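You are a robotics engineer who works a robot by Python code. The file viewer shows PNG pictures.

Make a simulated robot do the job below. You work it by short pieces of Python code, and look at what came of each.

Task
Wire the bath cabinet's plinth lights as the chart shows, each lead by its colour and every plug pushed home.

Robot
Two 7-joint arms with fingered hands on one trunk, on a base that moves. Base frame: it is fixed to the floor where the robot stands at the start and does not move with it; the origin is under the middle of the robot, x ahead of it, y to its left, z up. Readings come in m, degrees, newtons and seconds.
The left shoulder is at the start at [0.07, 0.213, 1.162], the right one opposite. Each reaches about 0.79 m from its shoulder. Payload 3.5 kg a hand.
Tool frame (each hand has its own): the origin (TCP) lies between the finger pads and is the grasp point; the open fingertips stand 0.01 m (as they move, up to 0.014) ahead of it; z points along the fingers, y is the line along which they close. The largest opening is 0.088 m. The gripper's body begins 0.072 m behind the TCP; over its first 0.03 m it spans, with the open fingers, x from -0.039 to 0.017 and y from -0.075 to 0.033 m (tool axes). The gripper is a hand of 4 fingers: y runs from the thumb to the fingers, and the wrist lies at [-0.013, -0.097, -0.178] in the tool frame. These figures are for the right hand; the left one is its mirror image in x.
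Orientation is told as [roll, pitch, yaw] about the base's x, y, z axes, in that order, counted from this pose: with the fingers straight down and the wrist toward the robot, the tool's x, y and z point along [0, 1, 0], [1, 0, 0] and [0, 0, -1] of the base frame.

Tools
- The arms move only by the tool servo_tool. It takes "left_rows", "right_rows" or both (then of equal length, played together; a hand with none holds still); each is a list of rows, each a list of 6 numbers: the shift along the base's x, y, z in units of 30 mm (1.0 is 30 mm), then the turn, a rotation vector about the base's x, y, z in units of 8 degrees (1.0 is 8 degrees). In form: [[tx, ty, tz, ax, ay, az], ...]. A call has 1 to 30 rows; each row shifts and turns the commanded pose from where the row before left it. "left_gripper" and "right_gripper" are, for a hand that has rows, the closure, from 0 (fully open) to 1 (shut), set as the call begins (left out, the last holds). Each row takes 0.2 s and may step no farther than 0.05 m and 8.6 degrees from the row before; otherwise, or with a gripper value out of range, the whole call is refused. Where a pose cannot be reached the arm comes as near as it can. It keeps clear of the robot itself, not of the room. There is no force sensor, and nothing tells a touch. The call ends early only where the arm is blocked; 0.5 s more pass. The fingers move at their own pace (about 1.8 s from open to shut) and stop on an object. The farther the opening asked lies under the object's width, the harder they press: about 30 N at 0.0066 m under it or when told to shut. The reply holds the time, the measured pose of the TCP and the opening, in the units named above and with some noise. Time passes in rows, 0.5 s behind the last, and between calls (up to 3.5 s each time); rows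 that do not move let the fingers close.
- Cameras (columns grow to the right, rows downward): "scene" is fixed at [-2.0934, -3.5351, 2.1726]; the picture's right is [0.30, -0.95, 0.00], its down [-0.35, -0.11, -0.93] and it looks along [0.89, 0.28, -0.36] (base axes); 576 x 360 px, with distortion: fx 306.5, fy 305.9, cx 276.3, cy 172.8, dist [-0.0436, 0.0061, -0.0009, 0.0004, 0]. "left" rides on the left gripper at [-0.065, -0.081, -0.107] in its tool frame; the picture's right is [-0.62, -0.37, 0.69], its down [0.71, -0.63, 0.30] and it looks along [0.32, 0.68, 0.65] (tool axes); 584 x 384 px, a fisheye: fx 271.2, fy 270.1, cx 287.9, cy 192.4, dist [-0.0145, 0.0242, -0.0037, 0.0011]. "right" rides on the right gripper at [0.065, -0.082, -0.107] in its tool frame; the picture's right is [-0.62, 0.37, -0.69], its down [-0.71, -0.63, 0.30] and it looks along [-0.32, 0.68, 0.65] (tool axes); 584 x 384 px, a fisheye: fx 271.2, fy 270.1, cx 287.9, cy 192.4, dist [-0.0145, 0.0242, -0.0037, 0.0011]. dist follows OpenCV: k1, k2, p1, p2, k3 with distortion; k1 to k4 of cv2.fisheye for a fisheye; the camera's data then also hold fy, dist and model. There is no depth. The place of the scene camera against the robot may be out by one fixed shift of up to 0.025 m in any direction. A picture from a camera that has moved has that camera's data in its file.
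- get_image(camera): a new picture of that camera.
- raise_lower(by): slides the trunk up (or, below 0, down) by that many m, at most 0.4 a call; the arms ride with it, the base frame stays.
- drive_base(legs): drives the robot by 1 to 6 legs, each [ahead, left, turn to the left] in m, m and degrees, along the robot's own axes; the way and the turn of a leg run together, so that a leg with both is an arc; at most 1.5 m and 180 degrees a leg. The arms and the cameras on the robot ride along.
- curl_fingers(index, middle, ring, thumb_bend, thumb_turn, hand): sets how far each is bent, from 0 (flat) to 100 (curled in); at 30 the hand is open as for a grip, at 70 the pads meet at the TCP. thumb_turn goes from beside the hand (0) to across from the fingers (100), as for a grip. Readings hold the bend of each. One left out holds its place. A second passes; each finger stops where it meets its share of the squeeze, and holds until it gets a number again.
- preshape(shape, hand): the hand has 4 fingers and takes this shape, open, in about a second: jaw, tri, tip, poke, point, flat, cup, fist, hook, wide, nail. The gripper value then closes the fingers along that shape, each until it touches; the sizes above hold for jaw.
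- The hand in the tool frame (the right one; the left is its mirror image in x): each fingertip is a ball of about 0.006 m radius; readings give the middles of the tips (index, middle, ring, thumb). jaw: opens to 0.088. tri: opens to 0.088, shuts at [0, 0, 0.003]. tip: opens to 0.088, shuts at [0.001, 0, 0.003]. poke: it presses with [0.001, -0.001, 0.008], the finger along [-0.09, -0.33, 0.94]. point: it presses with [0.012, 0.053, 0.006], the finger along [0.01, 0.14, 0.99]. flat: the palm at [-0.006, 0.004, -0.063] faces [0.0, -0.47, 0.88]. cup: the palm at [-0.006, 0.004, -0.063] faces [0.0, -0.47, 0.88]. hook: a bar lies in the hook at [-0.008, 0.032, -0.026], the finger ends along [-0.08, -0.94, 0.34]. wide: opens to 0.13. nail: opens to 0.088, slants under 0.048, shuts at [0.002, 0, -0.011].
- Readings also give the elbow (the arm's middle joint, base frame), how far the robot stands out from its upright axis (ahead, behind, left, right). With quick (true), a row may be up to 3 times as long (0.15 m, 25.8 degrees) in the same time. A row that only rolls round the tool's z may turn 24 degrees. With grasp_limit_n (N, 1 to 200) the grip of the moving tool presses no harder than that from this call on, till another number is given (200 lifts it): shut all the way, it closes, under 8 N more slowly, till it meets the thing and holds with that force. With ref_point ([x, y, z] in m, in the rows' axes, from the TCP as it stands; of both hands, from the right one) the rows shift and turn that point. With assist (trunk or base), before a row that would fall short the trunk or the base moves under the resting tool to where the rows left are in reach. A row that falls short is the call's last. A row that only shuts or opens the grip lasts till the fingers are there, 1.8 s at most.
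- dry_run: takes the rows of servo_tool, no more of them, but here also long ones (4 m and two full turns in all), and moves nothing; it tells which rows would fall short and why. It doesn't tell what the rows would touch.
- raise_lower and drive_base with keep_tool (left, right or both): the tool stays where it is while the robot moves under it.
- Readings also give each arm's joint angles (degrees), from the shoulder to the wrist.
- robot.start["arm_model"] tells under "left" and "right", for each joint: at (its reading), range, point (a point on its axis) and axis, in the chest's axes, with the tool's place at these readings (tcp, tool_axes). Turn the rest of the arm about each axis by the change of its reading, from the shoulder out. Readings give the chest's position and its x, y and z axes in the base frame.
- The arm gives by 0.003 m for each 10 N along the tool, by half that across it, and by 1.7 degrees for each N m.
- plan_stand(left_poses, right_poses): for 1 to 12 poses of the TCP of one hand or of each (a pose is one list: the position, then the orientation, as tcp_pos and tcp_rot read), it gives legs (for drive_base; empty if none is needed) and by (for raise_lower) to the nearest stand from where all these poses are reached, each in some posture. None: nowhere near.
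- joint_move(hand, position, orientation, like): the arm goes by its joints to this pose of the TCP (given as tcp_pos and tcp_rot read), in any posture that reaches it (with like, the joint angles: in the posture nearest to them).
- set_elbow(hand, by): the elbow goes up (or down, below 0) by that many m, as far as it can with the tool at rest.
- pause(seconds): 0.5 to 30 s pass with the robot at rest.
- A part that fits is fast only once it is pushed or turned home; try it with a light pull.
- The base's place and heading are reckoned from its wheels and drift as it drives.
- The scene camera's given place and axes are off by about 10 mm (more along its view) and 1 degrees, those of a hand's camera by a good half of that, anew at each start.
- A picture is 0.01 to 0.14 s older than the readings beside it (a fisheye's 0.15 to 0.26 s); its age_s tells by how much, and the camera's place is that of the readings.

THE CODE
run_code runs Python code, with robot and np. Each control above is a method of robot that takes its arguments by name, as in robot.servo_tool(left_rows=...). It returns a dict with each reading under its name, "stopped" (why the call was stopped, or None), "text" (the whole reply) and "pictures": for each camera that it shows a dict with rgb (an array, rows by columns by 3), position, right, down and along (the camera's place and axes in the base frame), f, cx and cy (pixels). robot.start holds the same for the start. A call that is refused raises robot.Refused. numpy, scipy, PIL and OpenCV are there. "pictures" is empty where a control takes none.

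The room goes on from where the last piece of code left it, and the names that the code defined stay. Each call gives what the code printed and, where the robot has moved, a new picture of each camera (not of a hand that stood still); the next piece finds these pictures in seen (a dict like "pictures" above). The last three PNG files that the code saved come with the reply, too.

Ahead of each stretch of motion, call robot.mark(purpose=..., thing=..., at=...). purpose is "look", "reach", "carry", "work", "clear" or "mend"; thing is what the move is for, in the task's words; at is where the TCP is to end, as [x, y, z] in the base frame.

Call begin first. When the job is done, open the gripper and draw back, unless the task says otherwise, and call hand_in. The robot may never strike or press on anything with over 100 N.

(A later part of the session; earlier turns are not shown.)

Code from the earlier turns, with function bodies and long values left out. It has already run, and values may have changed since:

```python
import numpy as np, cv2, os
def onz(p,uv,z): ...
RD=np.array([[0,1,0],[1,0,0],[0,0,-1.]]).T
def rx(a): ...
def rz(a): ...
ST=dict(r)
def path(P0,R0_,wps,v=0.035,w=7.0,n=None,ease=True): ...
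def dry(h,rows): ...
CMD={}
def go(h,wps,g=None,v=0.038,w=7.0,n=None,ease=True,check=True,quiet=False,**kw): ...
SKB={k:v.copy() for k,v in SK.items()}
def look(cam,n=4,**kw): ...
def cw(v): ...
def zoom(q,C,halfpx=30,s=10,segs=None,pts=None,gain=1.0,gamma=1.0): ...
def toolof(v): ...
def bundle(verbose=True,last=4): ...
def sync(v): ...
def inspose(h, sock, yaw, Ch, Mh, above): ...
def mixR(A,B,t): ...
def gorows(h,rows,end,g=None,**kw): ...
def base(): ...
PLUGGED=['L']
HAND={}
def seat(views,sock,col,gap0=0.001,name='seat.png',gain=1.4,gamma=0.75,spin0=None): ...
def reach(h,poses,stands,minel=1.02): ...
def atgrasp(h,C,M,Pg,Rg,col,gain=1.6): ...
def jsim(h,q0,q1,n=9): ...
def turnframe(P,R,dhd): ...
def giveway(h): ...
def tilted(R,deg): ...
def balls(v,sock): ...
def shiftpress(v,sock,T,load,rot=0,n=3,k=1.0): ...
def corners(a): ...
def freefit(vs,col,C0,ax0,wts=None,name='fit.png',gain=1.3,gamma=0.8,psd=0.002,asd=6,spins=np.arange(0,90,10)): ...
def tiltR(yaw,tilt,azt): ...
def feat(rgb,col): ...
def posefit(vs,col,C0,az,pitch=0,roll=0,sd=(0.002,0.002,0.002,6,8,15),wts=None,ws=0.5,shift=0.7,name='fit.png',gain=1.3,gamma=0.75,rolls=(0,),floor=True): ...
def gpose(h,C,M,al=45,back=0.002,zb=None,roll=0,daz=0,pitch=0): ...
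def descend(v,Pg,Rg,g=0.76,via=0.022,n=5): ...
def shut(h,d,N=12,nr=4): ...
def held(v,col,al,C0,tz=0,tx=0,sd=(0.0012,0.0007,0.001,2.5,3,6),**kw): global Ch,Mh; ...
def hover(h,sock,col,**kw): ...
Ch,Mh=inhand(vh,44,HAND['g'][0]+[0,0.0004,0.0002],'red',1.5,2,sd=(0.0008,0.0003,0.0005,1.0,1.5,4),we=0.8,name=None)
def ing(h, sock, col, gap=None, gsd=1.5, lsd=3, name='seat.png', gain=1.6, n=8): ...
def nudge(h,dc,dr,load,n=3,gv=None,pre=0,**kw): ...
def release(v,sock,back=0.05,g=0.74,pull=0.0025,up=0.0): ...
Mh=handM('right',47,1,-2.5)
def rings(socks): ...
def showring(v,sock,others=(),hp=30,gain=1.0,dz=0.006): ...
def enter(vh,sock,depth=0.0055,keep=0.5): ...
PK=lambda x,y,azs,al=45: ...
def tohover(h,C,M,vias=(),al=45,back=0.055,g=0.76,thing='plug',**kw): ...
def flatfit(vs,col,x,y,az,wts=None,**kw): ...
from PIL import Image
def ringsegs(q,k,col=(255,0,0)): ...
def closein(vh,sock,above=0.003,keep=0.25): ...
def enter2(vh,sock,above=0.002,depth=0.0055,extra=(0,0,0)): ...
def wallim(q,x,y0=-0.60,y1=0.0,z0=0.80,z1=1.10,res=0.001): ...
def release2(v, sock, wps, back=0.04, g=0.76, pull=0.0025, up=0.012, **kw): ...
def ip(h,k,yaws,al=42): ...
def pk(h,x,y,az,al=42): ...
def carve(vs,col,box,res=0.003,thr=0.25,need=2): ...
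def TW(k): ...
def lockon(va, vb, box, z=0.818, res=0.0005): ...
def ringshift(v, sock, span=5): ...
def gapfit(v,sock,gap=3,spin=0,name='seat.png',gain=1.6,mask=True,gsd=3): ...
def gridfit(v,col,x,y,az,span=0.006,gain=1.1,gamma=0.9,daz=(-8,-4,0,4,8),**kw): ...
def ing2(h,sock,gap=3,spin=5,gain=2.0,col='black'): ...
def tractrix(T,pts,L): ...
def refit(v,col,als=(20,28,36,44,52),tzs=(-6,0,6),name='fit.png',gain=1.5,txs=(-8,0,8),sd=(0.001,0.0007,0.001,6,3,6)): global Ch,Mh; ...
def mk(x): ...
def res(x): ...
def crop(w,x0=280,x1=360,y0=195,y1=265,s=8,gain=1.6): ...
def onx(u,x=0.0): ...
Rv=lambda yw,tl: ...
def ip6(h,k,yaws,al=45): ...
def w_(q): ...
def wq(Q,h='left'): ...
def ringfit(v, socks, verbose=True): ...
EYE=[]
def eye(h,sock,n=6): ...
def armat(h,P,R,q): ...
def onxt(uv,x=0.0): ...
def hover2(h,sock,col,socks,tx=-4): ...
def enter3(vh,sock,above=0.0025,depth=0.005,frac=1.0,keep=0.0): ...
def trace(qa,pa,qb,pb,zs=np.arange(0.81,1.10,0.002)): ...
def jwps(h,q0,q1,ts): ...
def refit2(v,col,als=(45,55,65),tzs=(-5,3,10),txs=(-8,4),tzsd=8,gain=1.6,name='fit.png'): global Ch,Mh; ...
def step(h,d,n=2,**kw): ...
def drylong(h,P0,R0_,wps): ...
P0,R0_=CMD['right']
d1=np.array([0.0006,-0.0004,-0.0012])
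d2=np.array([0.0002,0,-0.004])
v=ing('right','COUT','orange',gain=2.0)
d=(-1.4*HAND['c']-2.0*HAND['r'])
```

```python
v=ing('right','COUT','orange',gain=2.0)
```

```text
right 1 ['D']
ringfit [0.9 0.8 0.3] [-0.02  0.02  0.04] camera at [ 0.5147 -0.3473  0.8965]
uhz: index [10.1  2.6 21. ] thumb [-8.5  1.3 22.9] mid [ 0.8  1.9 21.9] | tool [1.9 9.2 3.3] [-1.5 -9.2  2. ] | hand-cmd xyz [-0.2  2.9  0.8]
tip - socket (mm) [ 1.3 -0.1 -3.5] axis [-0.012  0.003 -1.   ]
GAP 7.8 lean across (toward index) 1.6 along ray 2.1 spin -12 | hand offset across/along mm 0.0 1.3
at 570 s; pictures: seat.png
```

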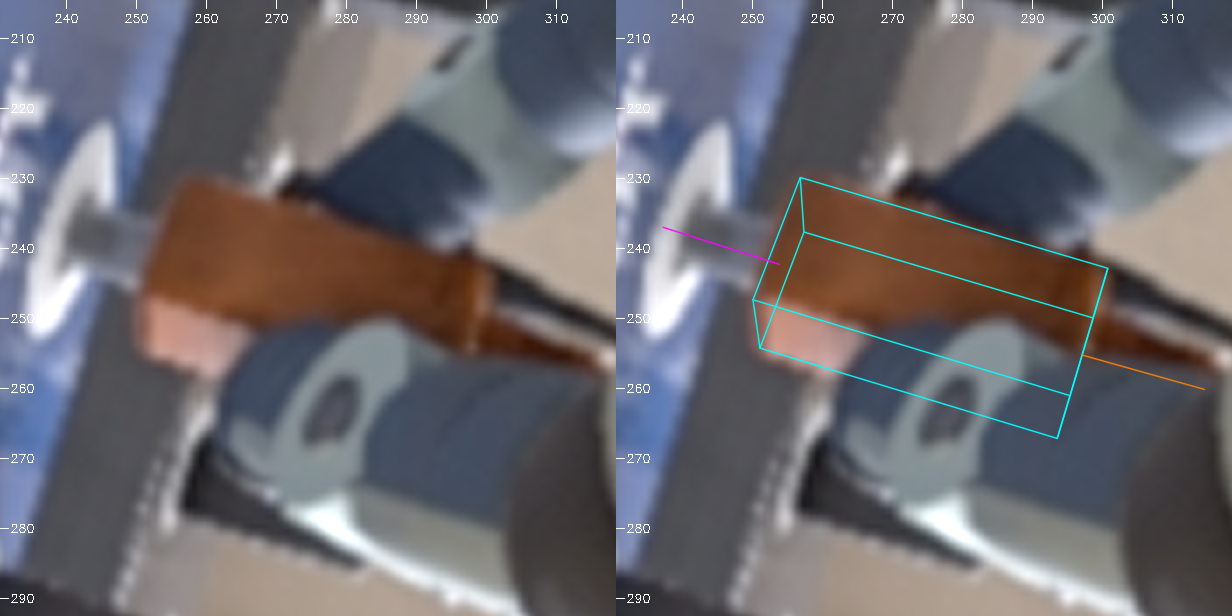

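```python
print(giveway('right')); r=nudge('right',-0.7,-0.8,6.0,n=3,pre=2,g=1.0,grasp_limit_n=22)
```

```text
[1.0595 0.6993 1.    ]
right 5 rows; stopped None pos [ 0.6556 -0.3606  0.8791] err [-0.4  3.2  3.9] w 0.0074 q [138.8, 92.7, -54.9, 108.4, -75.8, 61.3, -139.8] chest z 1.2742
at 571 s; pictures: scene, right
```

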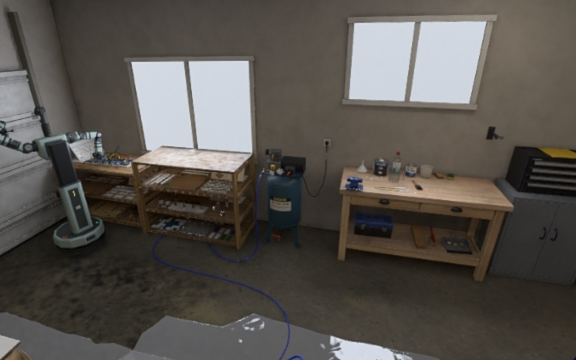

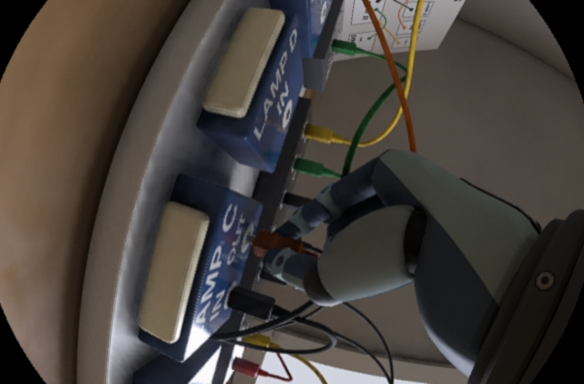

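```python
v=ing('right','COUT','orange',gap=5.5,gsd=3,gain=2.0)
```

```text
right 1 ['D']
ringfit [0.3 0.1 0.8] [-0.1   0.03  0.  ] camera at [ 0.5115 -0.3485  0.8928]
uhz: index [ 7.6  3.8 18.4] thumb [-8.5  3.8 20.8] mid [-0.4  3.8 19.6] | tool [1.5 9.3 3.6] [-1.4 -6.5  1. ] | hand-cmd xyz [0.8 4.7 4. ]
tip - socket (mm) [-1.5 -0.9 -6.3] axis [-0.006  0.009 -1.   ]
GAP 5.3 lean across (toward index) 0.3 along ray 1.6 spin -14 | hand offset across/along mm -1.1 -1.4
at 571 s; pictures: seat.png
```

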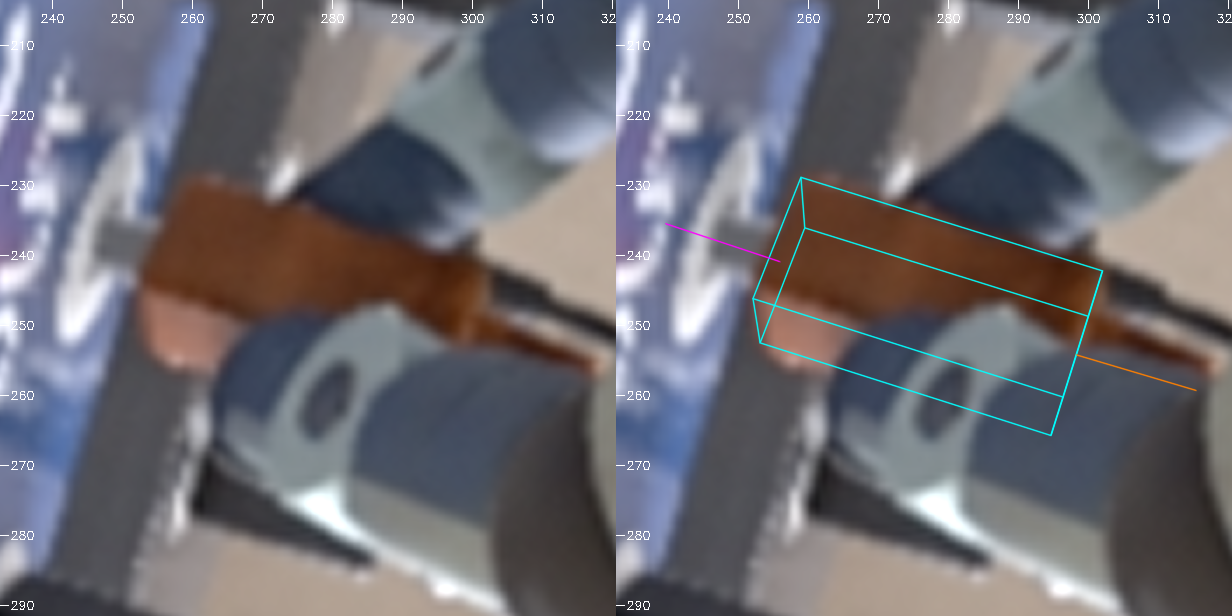

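```python
r=nudge('right',0.9,2.6,7.0,n=3)
```

```text
right 3 rows; stopped None pos [ 0.6557 -0.3602  0.8718] err [0.7 5.4 3.6] w 0.0072 q [139.3, 94.7, -54.4, 107.0, -75.6, 60.6, -141.0] chest z 1.2742
at 572 s; pictures: scene, right
```

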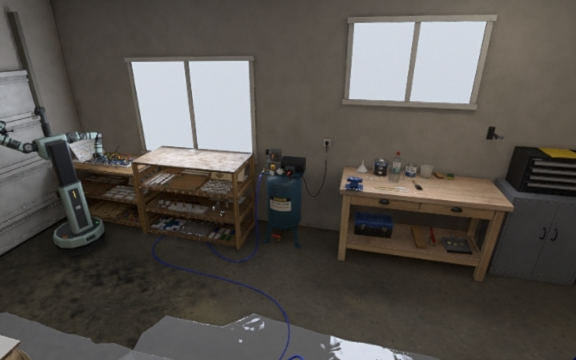

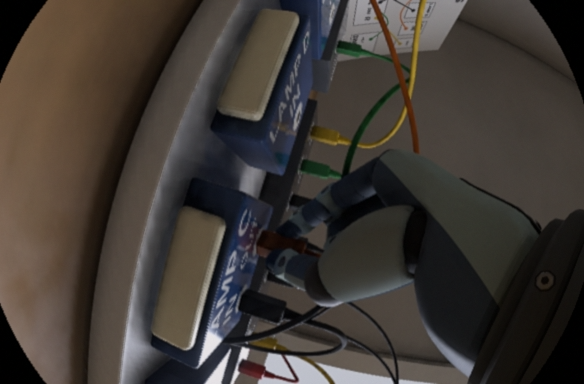

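```python
v=ing('right','COUT','orange',gap=2,gsd=3,gain=2.0)
```

```text
right 0 []
ringfit [0.3 0.  2. ] [-0.11  0.04  0.09] camera at [ 0.5111 -0.349   0.8861]
uhz: index [ 8.8  2.9 12.7] thumb [-8.6  2.6 15.8] mid [ 0.1  2.8 14.2] | tool [ 0.5 11.2  4. ] [-3.3 -5.9  1.1] | hand-cmd xyz [1.4 6.1 4.6]
tip - socket (mm) [ -1.9  -1.4 -12.7] axis [-0.004  0.01  -1.   ]
GAP 0.2 lean across (toward index) 0.6 along ray 6.9 spin -20 | hand offset across/along mm -1.5 -1.8
at 572 s; pictures: seat.png
```

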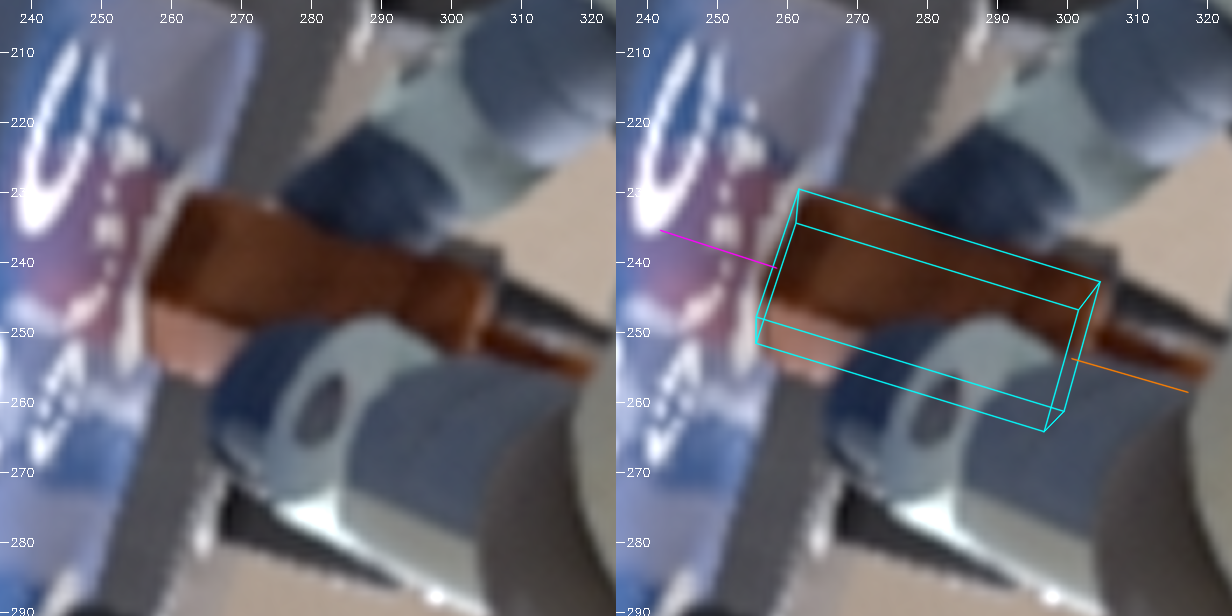

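```python
Pt,Rt=toolof(v); R_=CMD['right'][1]; P0=Pt+[0,0,0.002]; P1=Pt-R_[:,2]*0.028
for nm,w_ in dict(a=[((0.585,-0.34,0.905),R_),((0.545,-0.33,0.94),R_)],b=[((0.585,-0.34,0.905),rz(-10)@R_),((0.53,-0.30,0.93),rz(25)@rx(-25)@RD)],c=[((0.585,-0.34,0.905),rz(45)@rx(-40)@RD),((0.525,-0.29,0.925),rz(35)@rx(-10)@RD)],d=[((0.585,-0.34,0.905),rz(55)@rx(-42)@RD),((0.52,-0.31,0.915),rz(60)@rx(-20)@RD)]).items():
    rows=path(*CMD['right'],[(P0,R_)],n=1)+path(P0,R_,[(P1,R_)]+w_,v=0.03); print(nm,len(rows),dry('right',rows))
vl=look('left',8,skip=list(SKB)); Image.fromarray(zoom(cw(vl),(500,60),84,5,gain=1.5)).save('t.png')
```

```text
a 8 right hand would fall short: row 4, 5, 6, 7, 8 (row 4: joint 5, 7 at its end (1 is at the shoulder); short by 0.009 m and 0.0 degrees; another posture of the arm reaches the last pose; with assist the robot looks for a place from which the rows are in reach)
b 10 right hand would fall short: row 4, 5 (row 4: joint 5, 7 at its end (1 is at the shoulder); short by 0.023 m and 4.0 degrees; another posture of the arm reaches the last pose; with assist the robot looks for a place from which the rows are in reach)
c 10 every row is in reach
d 9 every row is in reach
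left 0 []
at 572 s; pictures: scene, t.png
```

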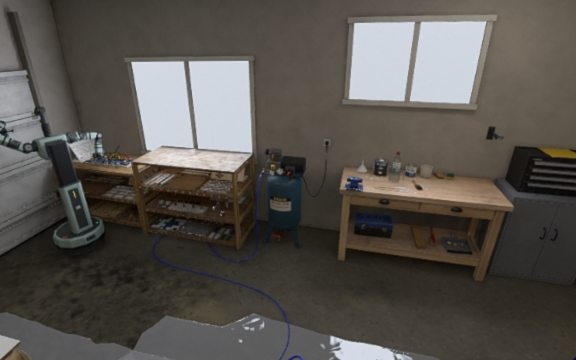

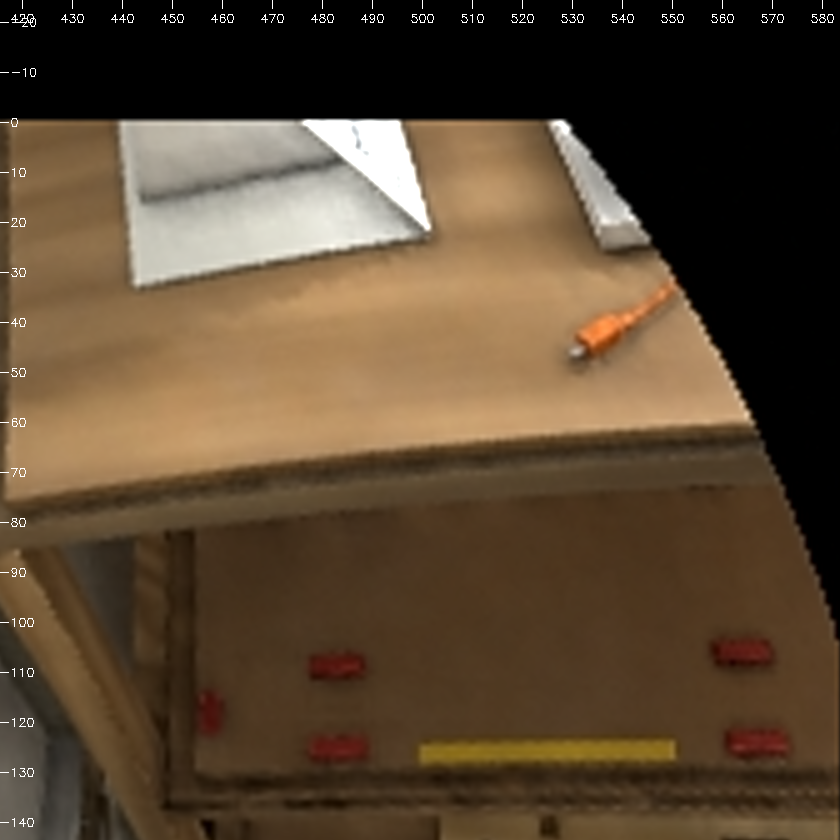

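```python
EYE[:]=[]; w_=[((0.585,-0.342,0.905),rz(45)@rx(-40)@RD),((0.535,-0.31,0.935),rz(38)@rx(-18)@RD)]
rows=path(*CMD['right'],[(P0,R_)],n=1)+path(P0,R_,[(P1,R_)]+w_,n=9); t=dry('right',rows); print(t)
if 'every row' in t: r=release2(v,'COUT',w_,back=0.028,up=0.0,pull=0.002,n=9)
```

```text
every row is in reach
right 2 rows; stopped None pos [ 0.6563 -0.3598  0.8728] err mm [-0.1 -0.4 -1.9] rot err [ 0.1 -0.1 -0.2] w 0.0065 q [139.2, 93.6, -54.3, 108.1, -74.9, 61.5, -140.5] chest z 1.2739
right 11 rows; stopped None pos [ 0.5324 -0.3075  0.9346] err [-2.6  2.5 -0.4] w 0.0216 q [59.3, 121.4, 55.5, 142.9, -11.4, 58.1, -95.5] chest z 1.2733
at 576 s; pictures: scene, right
```

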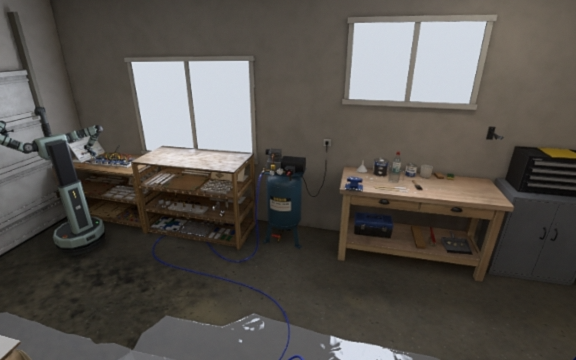

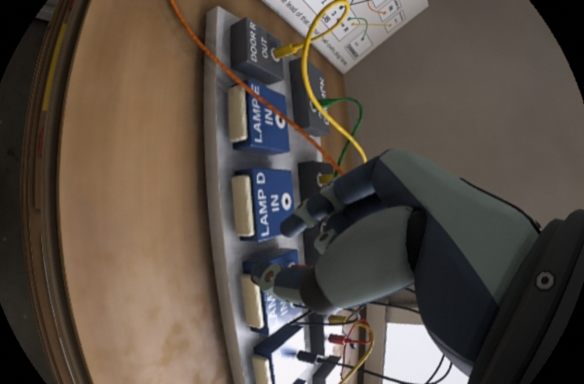

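```python
v=look('right',8,skip=PLUGGED); bundle(last=1); seat([v],'COUT','orange'); vC=v
Image.fromarray(cv2.resize(np.clip(v['rgb']*1.4,0,255).astype(np.uint8),None,fx=2,fy=2,interpolation=cv2.INTER_CUBIC)).save('r.png')
vl=look('left',8,skip=list(SKB)); X=onz(cw(vl),(536,42),0.818); C,M=gridfit(vl,'orange',X[0],X[1],120,span=0.008,gain=1.4,daz=(-10,-5,0,5,10))
```

```text
right 1 ['D']
('left', [-4.1, 3.7, 0.6], [-0.22, -0.25, 0.22]) ('right', [1.1, -0.2, 3.5], [0.64, -0.56, -0.21]) sd [[0.2, 0.2, 0.3], [0.2, 0.2, 0.2]]
stand 13 [ -3.11 -23.18  -3.12] z 0.8581
  right 13 1 rms 0.01 max 0.01 [ 0.1 -0.1  0.2] [-0.01 -0.02 -0.01]
COUT gap mm 1.3 lean 1.0 0.9 spin 2
left 0 []
orange centre [ 0.5099 -0.0437  0.818 ] az 119.9 pitch -0.9 roll -2.4 shifts [] costs [(-304.8, -2)]
at 576 s; pictures: seat.png, r.png, fit.png
```

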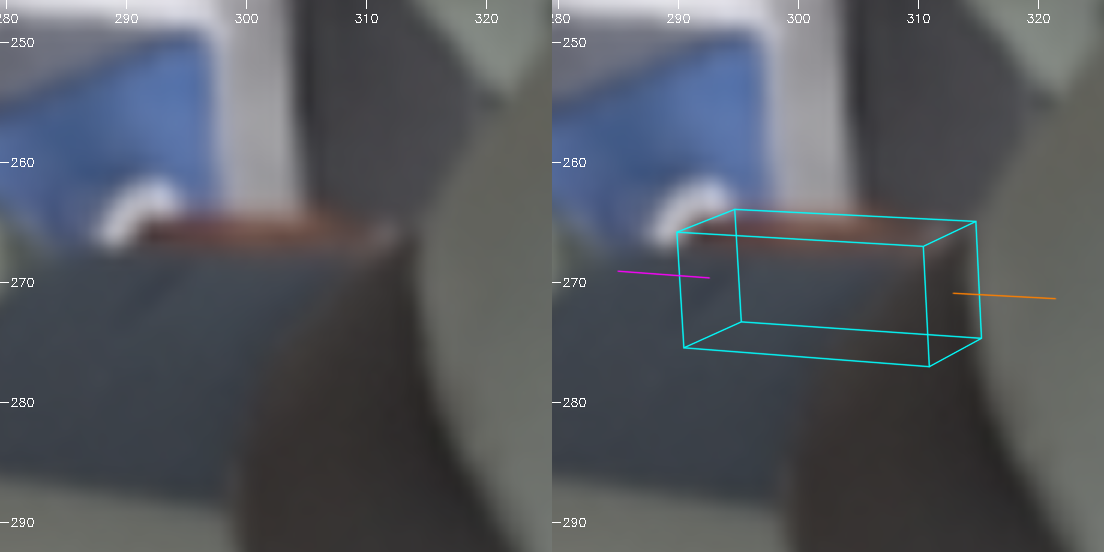

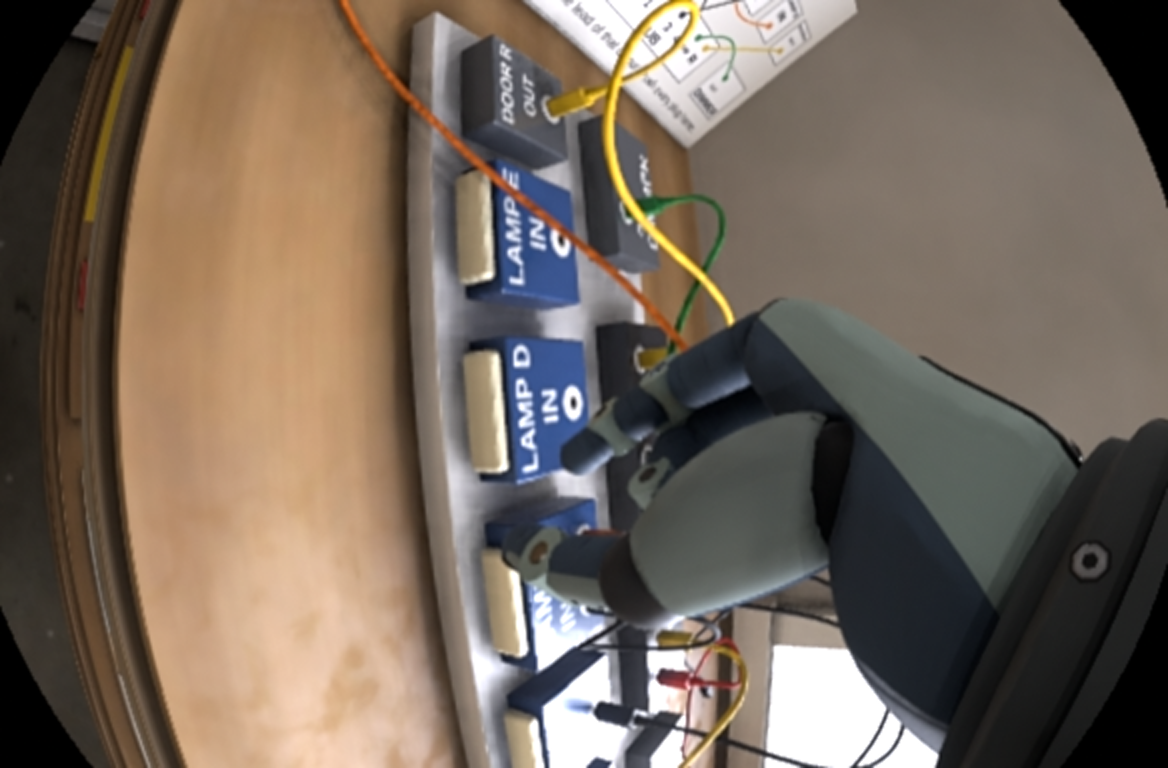

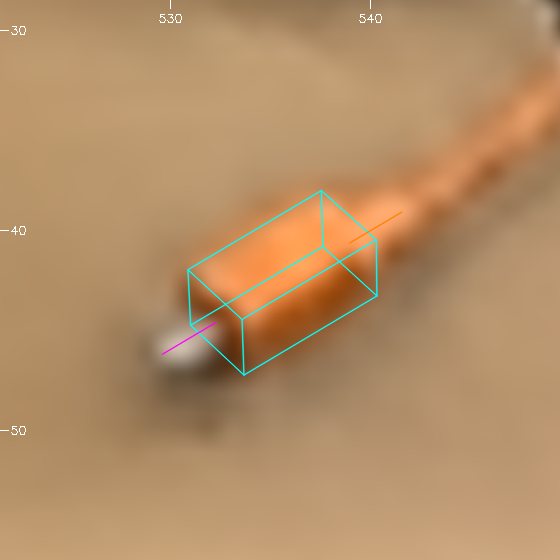

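```python
sync(v); P0,R0_=CMD['right']; q0=np.array(ST['right_joint angles']); print(ST['right_elbow'])
Pg,Rg=gpose('right',C,M,42); Ph=Pg-Rg[:,2]*0.035+[0,0,0.035]; (Pe,Re),=ip('right','E',[58],40)
b=base(); st=[(b[0],b[1],b[2],1.273)]; sc,Q=reach('right',[(Ph,Rg),(Pg,Rg),(Pe,Re)],st); print(np.round(sc),np.round(Q))
for like in (Q[0,0],[90,50,0,120,0,60,40],[70,70,20,120,-20,60,0]):
    q1=armat('right',Ph,Rg,like); jsim('right',q0,q1,6)
for nm,w_ in dict(a=[((0.52,-0.19,0.93),mixR(R0_,Rg,0.45)),(Ph,Rg)],b=[((0.53,-0.22,0.92),mixR(R0_,Rg,0.2)),((0.53,-0.12,0.91),mixR(R0_,Rg,0.6)),(Ph,Rg)]).items():
    rows=path(P0,R0_,w_); print(nm,len(rows),dry('right',rows))
    drylong('right',P0,R0_,w_+[(Pg,Rg),((0.52,-0.07,0.87),mixR(Rg,Re,0.2)),((0.56,-0.16,0.905),mixR(Rg,Re,0.8)),((0.62,-0.19,0.905),Re),(Pe,Re)])
```

```text
[0.4683, -0.5289, 1.3283]
[[35. 47. 37.]] [[[ 99.  74.   5. 109. -43.  26. -35.]
  [ 37.  74.  75.  97. -34.  22. -42.]
  [ 92.  23. -11. 107.  46.  55.   7.]]]
q [ 98.  74.   5. 109. -43.  26. -35.] e 0.0000 elbow [ 0.55 -0.34  1.26] j5 [ 0.52 -0.29  1.04] wrist [ 0.5  -0.23  1.  ] j7 [ 0.52 -0.19  0.97]
  tcp [ 0.533 -0.313  0.935] rpy [-18.   0.  38.] wrist [ 0.43 -0.34  1.11] j5 [ 0.44 -0.4   1.15] elbow [ 0.47 -0.53  1.33]
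  tcp [ 0.519 -0.263  0.895] rpy [-2. -1. 32.] wrist [ 0.44 -0.32  1.07] j5 [ 0.45 -0.38  1.11] elbow [ 0.49 -0.51  1.29]
  tcp [ 0.509 -0.212  0.869] rpy [11. -1. 29.] wrist [ 0.44 -0.3   1.04] j5 [ 0.46 -0.36  1.08] elbow [ 0.52 -0.47  1.26]
  tcp [ 0.506 -0.163  0.858] rpy [23.  0. 27.] wrist [ 0.46 -0.28  1.02] j5 [ 0.47 -0.34  1.06] elbow [ 0.53 -0.43  1.25]
  tcp [ 0.511 -0.114  0.861] rpy [33.  0. 27.] wrist [ 0.48 -0.25  1.  ] j5 [ 0.49 -0.31  1.04] elbow [ 0.55 -0.38  1.25]
  tcp [ 0.524 -0.067  0.881] rpy [42.  0. 30.] wrist [ 0.5  -0.23  1.  ] j5 [ 0.52 -0.29  1.04] elbow [ 0.55 -0.34  1.26]
q [ 88.  34. -29. 103. -81.  47. -11.] e 0.0000 elbow [ 0.49 -0.16  1.24] j5 [ 0.54 -0.27  1.05] wrist [ 0.5  -0.23  1.  ] j7 [ 0.52 -0.19  0.97]
  tcp [ 0.533 -0.313  0.935] rpy [-18.   0.  38.] wrist [ 0.43 -0.34  1.11] j5 [ 0.44 -0.4   1.15] elbow [ 0.47 -0.53  1.33]
  tcp [ 0.492 -0.275  0.867] rpy [-1.  3. 28.] wrist [ 0.42 -0.32  1.05] j5 [ 0.43 -0.38  1.09] elbow [ 0.51 -0.48  1.28]
  tcp [ 0.469 -0.247  0.823] rpy [ 9.  5. 22.] wrist [ 0.41 -0.31  1.01] j5 [ 0.43 -0.37  1.05] elbow [ 0.54 -0.4   1.24]
  tcp [ 0.475 -0.214  0.807] rpy [19.  5. 19.] wrist [ 0.42 -0.31  0.98] j5 [ 0.45 -0.36  1.02] elbow [ 0.55 -0.32  1.22]
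  tcp [ 0.503 -0.157  0.824] rpy [29.  3. 22.] wrist [ 0.46 -0.28  0.98] j5 [ 0.49 -0.33  1.02] elbow [ 0.53 -0.24  1.22]
  tcp [ 0.524 -0.067  0.881] rpy [42.  0. 30.] wrist [ 0.5  -0.23  1.  ] j5 [ 0.54 -0.27  1.05] elbow [ 0.49 -0.16  1.24]
q [ 96.  78.  11. 109. -39.  25. -37.] e 0.0000 elbow [ 0.55 -0.35  1.25] j5 [ 0.52 -0.29  1.04] wrist [ 0.5  -0.23  1.  ] j7 [ 0.52 -0.19  0.97]
  tcp [ 0.533 -0.313  0.935] rpy [-18.   0.  38.] wrist [ 0.43 -0.34  1.11] j5 [ 0.44 -0.4   1.15] elbow [ 0.47 -0.53  1.33]
  tcp [ 0.523 -0.264  0.898] rpy [-3. -2. 33.] wrist [ 0.44 -0.32  1.07] j5 [ 0.45 -0.38  1.12] elbow [ 0.49 -0.51  1.29]
  tcp [ 0.516 -0.213  0.874] rpy [11. -2. 29.] wrist [ 0.45 -0.3   1.04] j5 [ 0.46 -0.36  1.08] elbow [ 0.51 -0.48  1.27]
  tcp [ 0.513 -0.163  0.863] rpy [23. -1. 27.] wrist [ 0.46 -0.28  1.02] j5 [ 0.47 -0.34  1.06] elbow [ 0.53 -0.44  1.25]
  tcp [ 0.516 -0.115  0.865] rpy [33. -0. 28.] wrist [ 0.48 -0.25  1.01] j5 [ 0.49 -0.32  1.05] elbow [ 0.54 -0.4   1.25]
  tcp [ 0.524 -0.067  0.881] rpy [42.  0. 30.] wrist [ 0.5  -0.23  1.  ] j5 [ 0.52 -0.29  1.04] elbow [ 0.55 -0.35  1.25]
a 11 every row is in reach
8 every row is in reach
b 11 every row is in reach
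9 every row is in reach
at 576 s; pictures: scene
```

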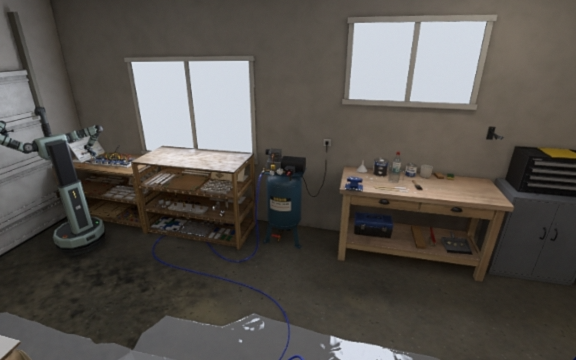

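```python
robot.mark(purpose='reach',thing='orange lead, plug for LAMP E IN',at=list(map(float,Pg)))
Ph=Pg-Rg[:,2]*0.03+[0,0,0.03]
r=go('right',[((0.508,-0.19,0.925),mixR(R0_,Rg,0.5)),((0.515,-0.095,0.905),mixR(R0_,Rg,0.9)),(Ph,Rg)],g=0.76,v=0.035,w=7); print(ST['right_elbow'])
```

```text
right 11 rows; stopped None pos [ 0.5239 -0.0615  0.8683] err mm [ 1.3  3.  -3.9] rot err [ 0.2  0.2 -0. ] w 0.0216 q [63.2, 83.2, 49.1, 107.4, -33.9, 22.2, -41.4] chest z 1.2737
[0.5432, -0.3782, 1.2329]
at 579 s; pictures: scene, right
```

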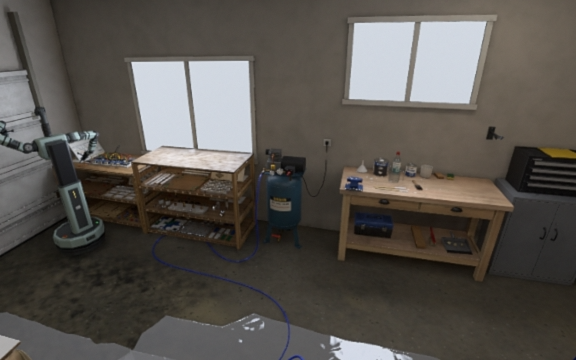

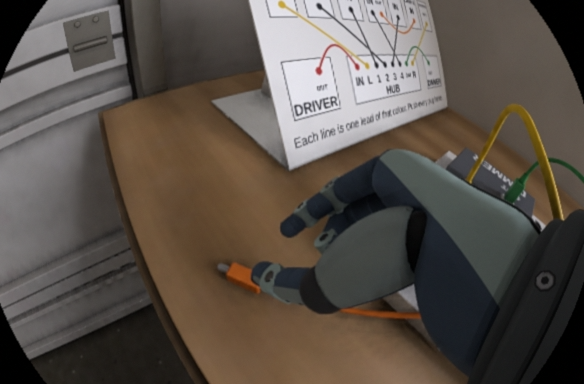

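```python
v=look('right',8,skip=list(SKB)); C,M=gridfit(v,'orange',C[0],C[1],120,span=0.009,gain=1.4,daz=(-8,-4,0,4,8))
```

```text
right 0 []
orange centre [ 0.5106 -0.044   0.8181] az 120.0 pitch -0.1 roll -0.9 shifts [] costs [(-248.4, -1)]
at 579 s; pictures: fit.png
```

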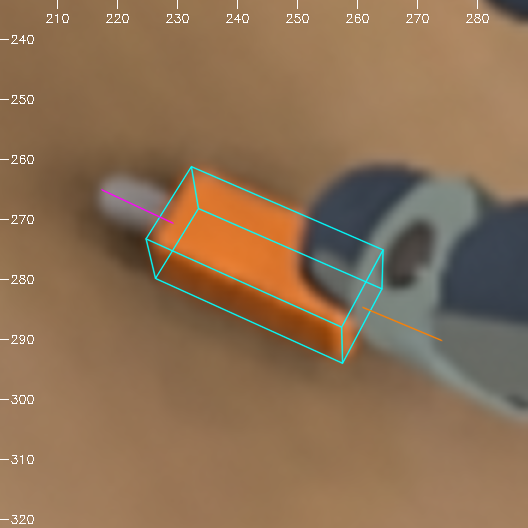

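```python
Pg,Rg=gpose('right',C,M,41,0.002,zb=0.8180); r=descend(v,Pg,Rg,n=4)
```

```text
right 4 rows; stopped None pos [ 0.5119 -0.0493  0.8208] err mm [-1.4 -1.8  0.9] rot err [-0.1  0.3 -0.2] w 0.0217 q [55.1, 72.4, 50.8, 98.3, -39.0, 25.5, -38.4] chest z 1.2737
at 580 s; pictures: scene, right
```

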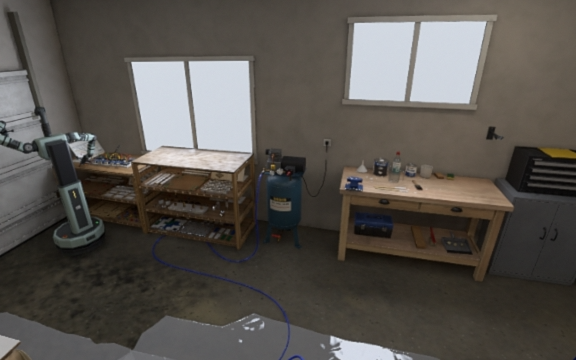

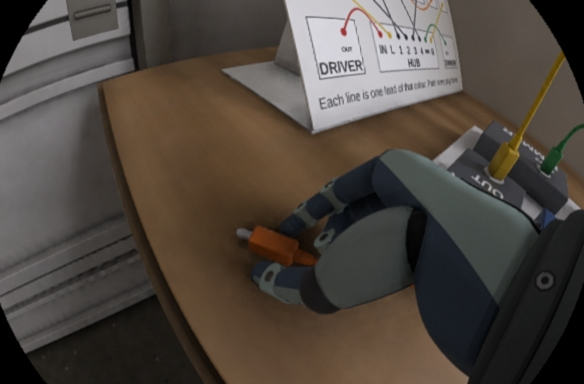

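```python
dfix=atgrasp('right',C,M,Pg,Rg,'orange',gain=1.4)
```

```text
right 0 []
hand is off by (readings) mm [-0.6 -1.9  1.4] | plug seen along/across/az [ 0.8 -0.7  0.4] -> fix [ 0.2  1.  -1.4]
at 580 s; pictures: t.png
```

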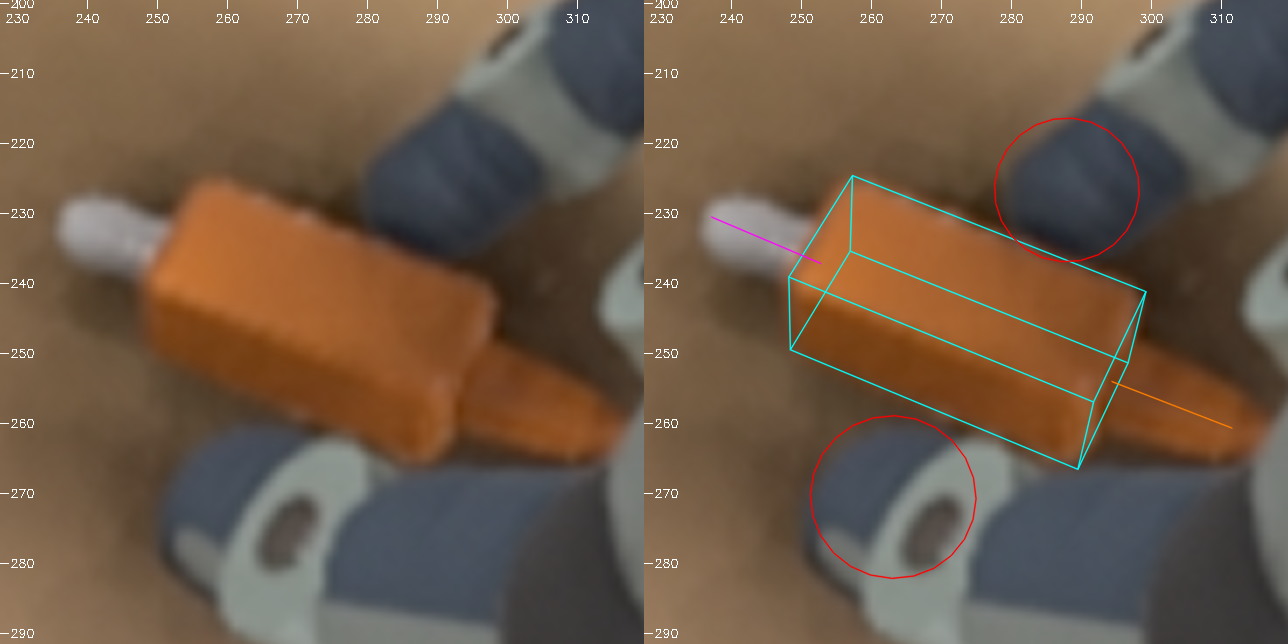

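```python
r=shut('right',dfix*[1,1,0.6],N=15,nr=5)
```

```text
right 5 rows; stopped None pos [ 0.5106 -0.0491  0.8219] err [-3.  -2.6  2.8] w 0.0051 q [55.2, 72.3, 50.9, 98.0, -38.6, 25.2, -38.0] chest z 1.2736
at 582 s; pictures: scene, right
```

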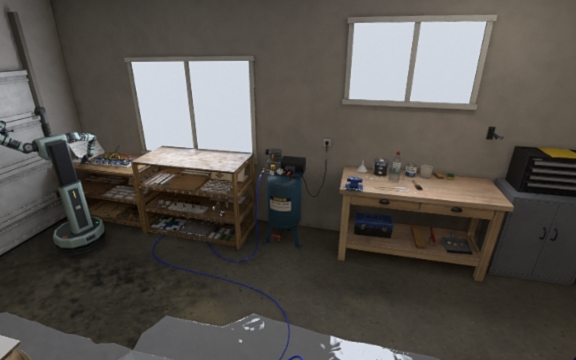

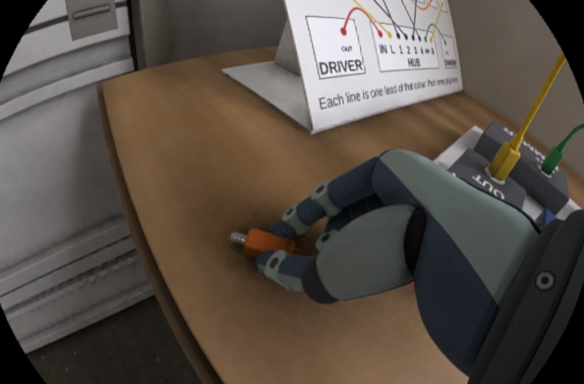

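```python
v=look('right',6,skip=list(SKB)); held(v,'orange',41,Rg.T@(C-Pg),0,0,gain=1.4,sd=(0.0012,0.0007,0.001,2.5,3,3)); print(ST['right_fingertips'],ST['right_bend'])
G0=(Ch.copy(),HAND['ang'].copy(),np.array(ST['right_fingertips']))
sync(v); P0,R0_=CMD['right']
for yaw in (55,62):
    Ph,Rh=inspose('right','E',yaw,Ch,Mh,0.008)
    wps=[((0.512,-0.058,0.852),mixR(R0_,Rh,0.1)),((0.525,-0.13,0.895),mixR(R0_,Rh,0.6)),((0.57,-0.19,0.907),Rh),((0.632,-0.196,0.908),Rh),(Ph+[0,0,0.008],Rh),(Ph,Rh)]
    rows=path(P0,R0_,wps,v=0.026,w=7); print(yaw,len(rows),dry('right',rows)); drylong('right',P0,R0_,wps+[(Ph-[0.005,0.005,0.025],Rh),(Ph-Rh[:,2]*0.03,Rh)])
    armat('right',Ph,Rh,[85,70,20,110,20,70,-50]); armat('right',Ph,Rh,[92,23,-11,107,46,55,7])
```

```text
right 0 []
in hand: d(mm) [ 1.6 -1.4  0.8] alpha,tz,tx [40.7 -2.9 -2.1] tip [ 0.0198 -0.0031  0.0205]
pinch on the plug: along -3.7, side 1.8, up 0.6 mm
[[0.0008, 0.0082, 0.0029], [-0.0068, -0.0036, -0.0448], [-0.021, -0.0052, -0.0498], [0.0011, -0.0099, 0.0015]] [67.0, 96.0, 97.0, 67.0, 100.0]
55 19 every row is in reach
9 every row is in reach
q [101.  74.  24. 111.  35.  75. -61.] e 0.0000 elbow [ 0.55 -0.32  1.27] j5 [ 0.51 -0.2   1.09] wrist [ 0.49 -0.2   1.01] j7 [ 0.54 -0.19  0.99]
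q [ 95.  24.  -9. 109.  52.  54.  13.] e 0.0000 elbow [ 0.45 -0.12  1.27] j5 [ 0.45 -0.15  1.05] wrist [ 0.49 -0.2   1.01] j7 [ 0.54 -0.19  0.99]
62 19 every row is in reach
9 every row is in reach
q [110.  56.  -4. 113.  19.  72. -54.] e 0.0000 elbow [ 0.54 -0.25  1.3 ] j5 [ 0.51 -0.21  1.09] wrist [ 0.5  -0.22  1.01] j7 [ 0.54 -0.21  0.99]
q [ 94.  23. -13. 111.  46.  62.   9.] e 0.0000 elbow [ 0.45 -0.11  1.27] j5 [ 0.46 -0.17  1.05] wrist [ 0.5  -0.22  1.01] j7 [ 0.54 -0.21  0.99]
at 582 s; pictures: scene, fit.png
```

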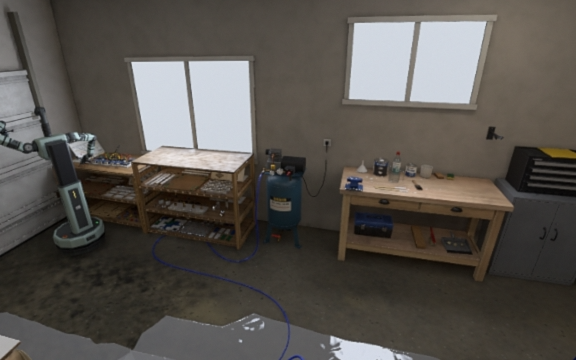

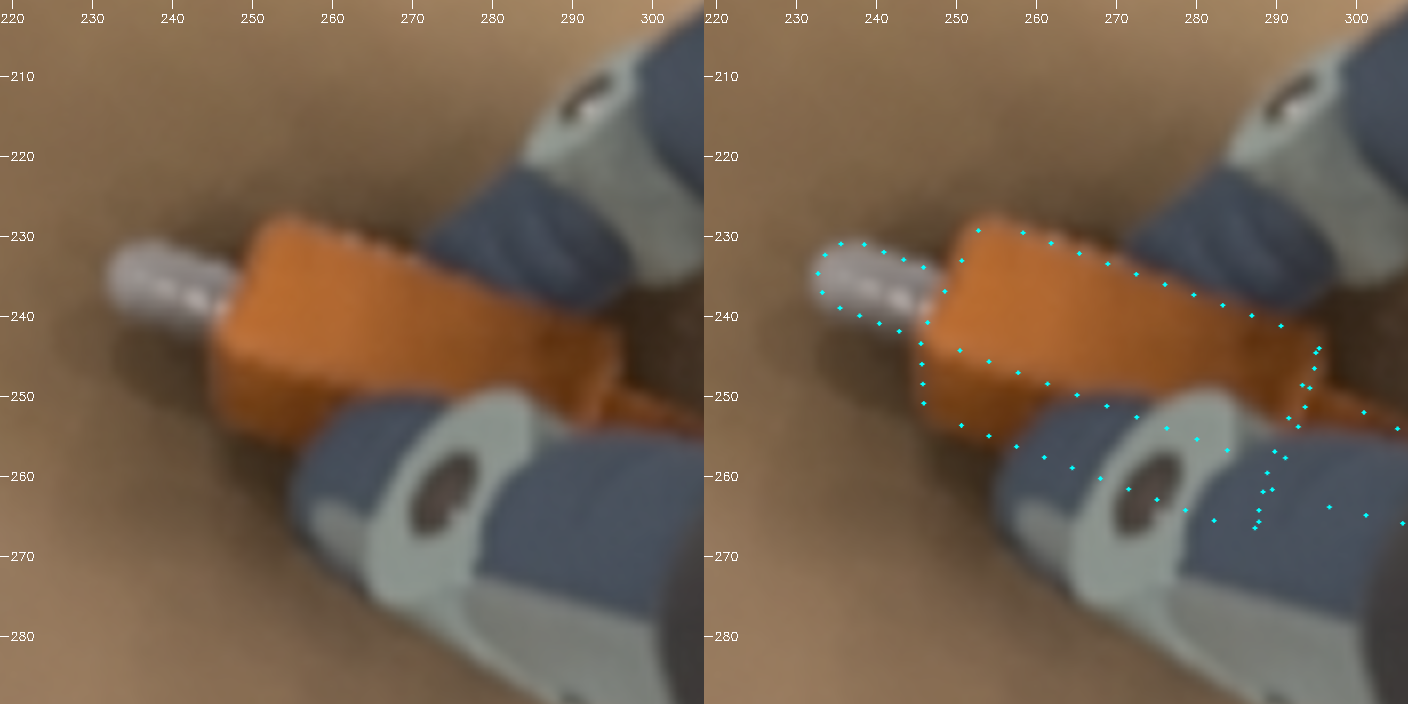

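```python
robot.mark(purpose='carry',thing='orange plug to LAMP E IN',at=list(map(float,Ph)))
r=go('right',wps,v=0.026,w=7)
```

```text
right 19 rows; stopped None pos [ 0.6525 -0.1897  0.8942] err mm [-3.1  1.3 -0.3] rot err [-0.3  0.5  0.1] w 0.0021 q [97.4, 83.3, 15.1, 113.0, -34.3, 69.9, -127.0] chest z 1.2735
at 587 s; pictures: scene, right
```

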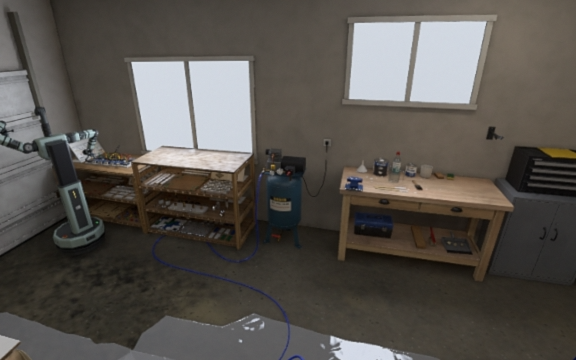

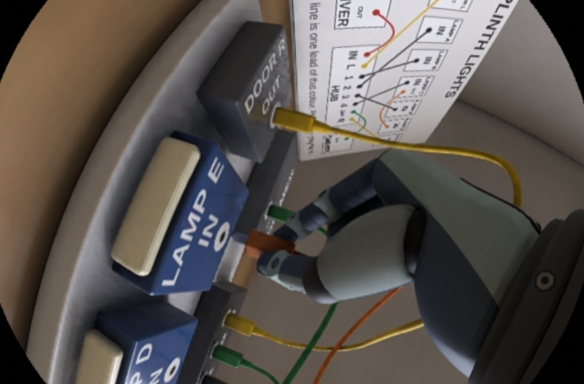

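```python
vh=hover2('right','E','orange',['E','D'],tx=-1)
```

```text
right 2 ['E', 'D']
('left', [-4.1, 3.7, 0.7], [-0.22, -0.25, 0.22]) ('right', [1.1, -0.2, 3.5], [0.64, -0.56, -0.21]) sd [[0.2, 0.2, 0.3], [0.2, 0.2, 0.2]]
stand 13 [ -3.19 -23.28  -3.12] z 0.8581
  right 13 2 rms 0.01 max 0.02 [0.4 0.9 0.7] [-0.01 -0.03  0.04]
ringfit [0.  0.7 1.1] [ 0.04  0.03 -0.03] camera at [ 0.5085 -0.2019  0.9113]
in hand: d(mm) [ 0.2 -0.3  1.1] alpha,tz,tx [41.3 -4.3 -2.7] tip [ 0.019  -0.004   0.0216]
pinch on the plug: along -3.9, side 2.1, up 1.7 mm
tip - socket (mm) [-1.9  2.1  6.5] axis [-0.01  -0.03  -0.999]
uhz: index [12.   4.8 33.1] thumb [-7.1  4.2 33. ] mid [ 2.5  4.5 33. ] | tool [0.8 8.2 2.9] [ -0.2 -10.9   2.8] | hand-cmd xyz [-2.7  3.2 -1.3]
at 587 s; pictures: fit.png, t.png
```

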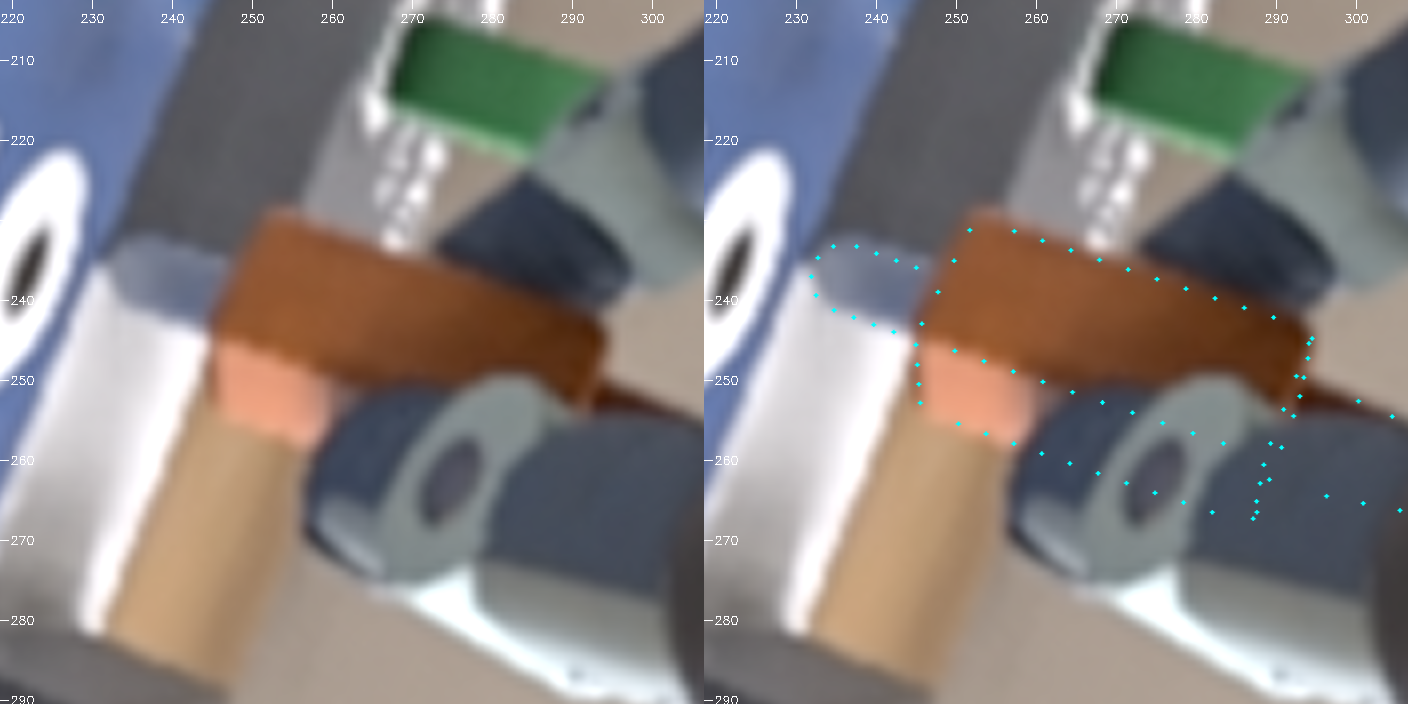

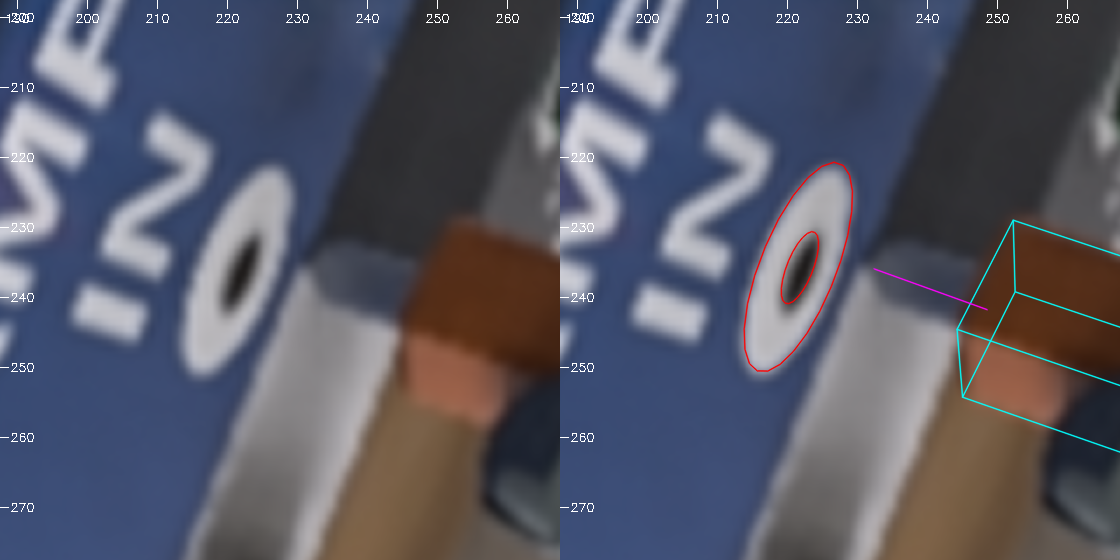

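```python
robot.mark(purpose='carry',thing='orange plug to LAMP E IN',at=list(map(float,CMD['right'][0]+[0.002,-0.002,-0.0045])))
r=step('right',(2.0,-2.2,-4.3),n=2)
```

```text
right 2 rows; stopped None pos [ 0.655  -0.1912  0.8884] err [-2.6  2.  -1.8] w 0.0024 q [95.9, 81.6, 14.1, 111.9, -36.1, 69.9, -125.8] chest z 1.2739
at 588 s; pictures: scene, right
```

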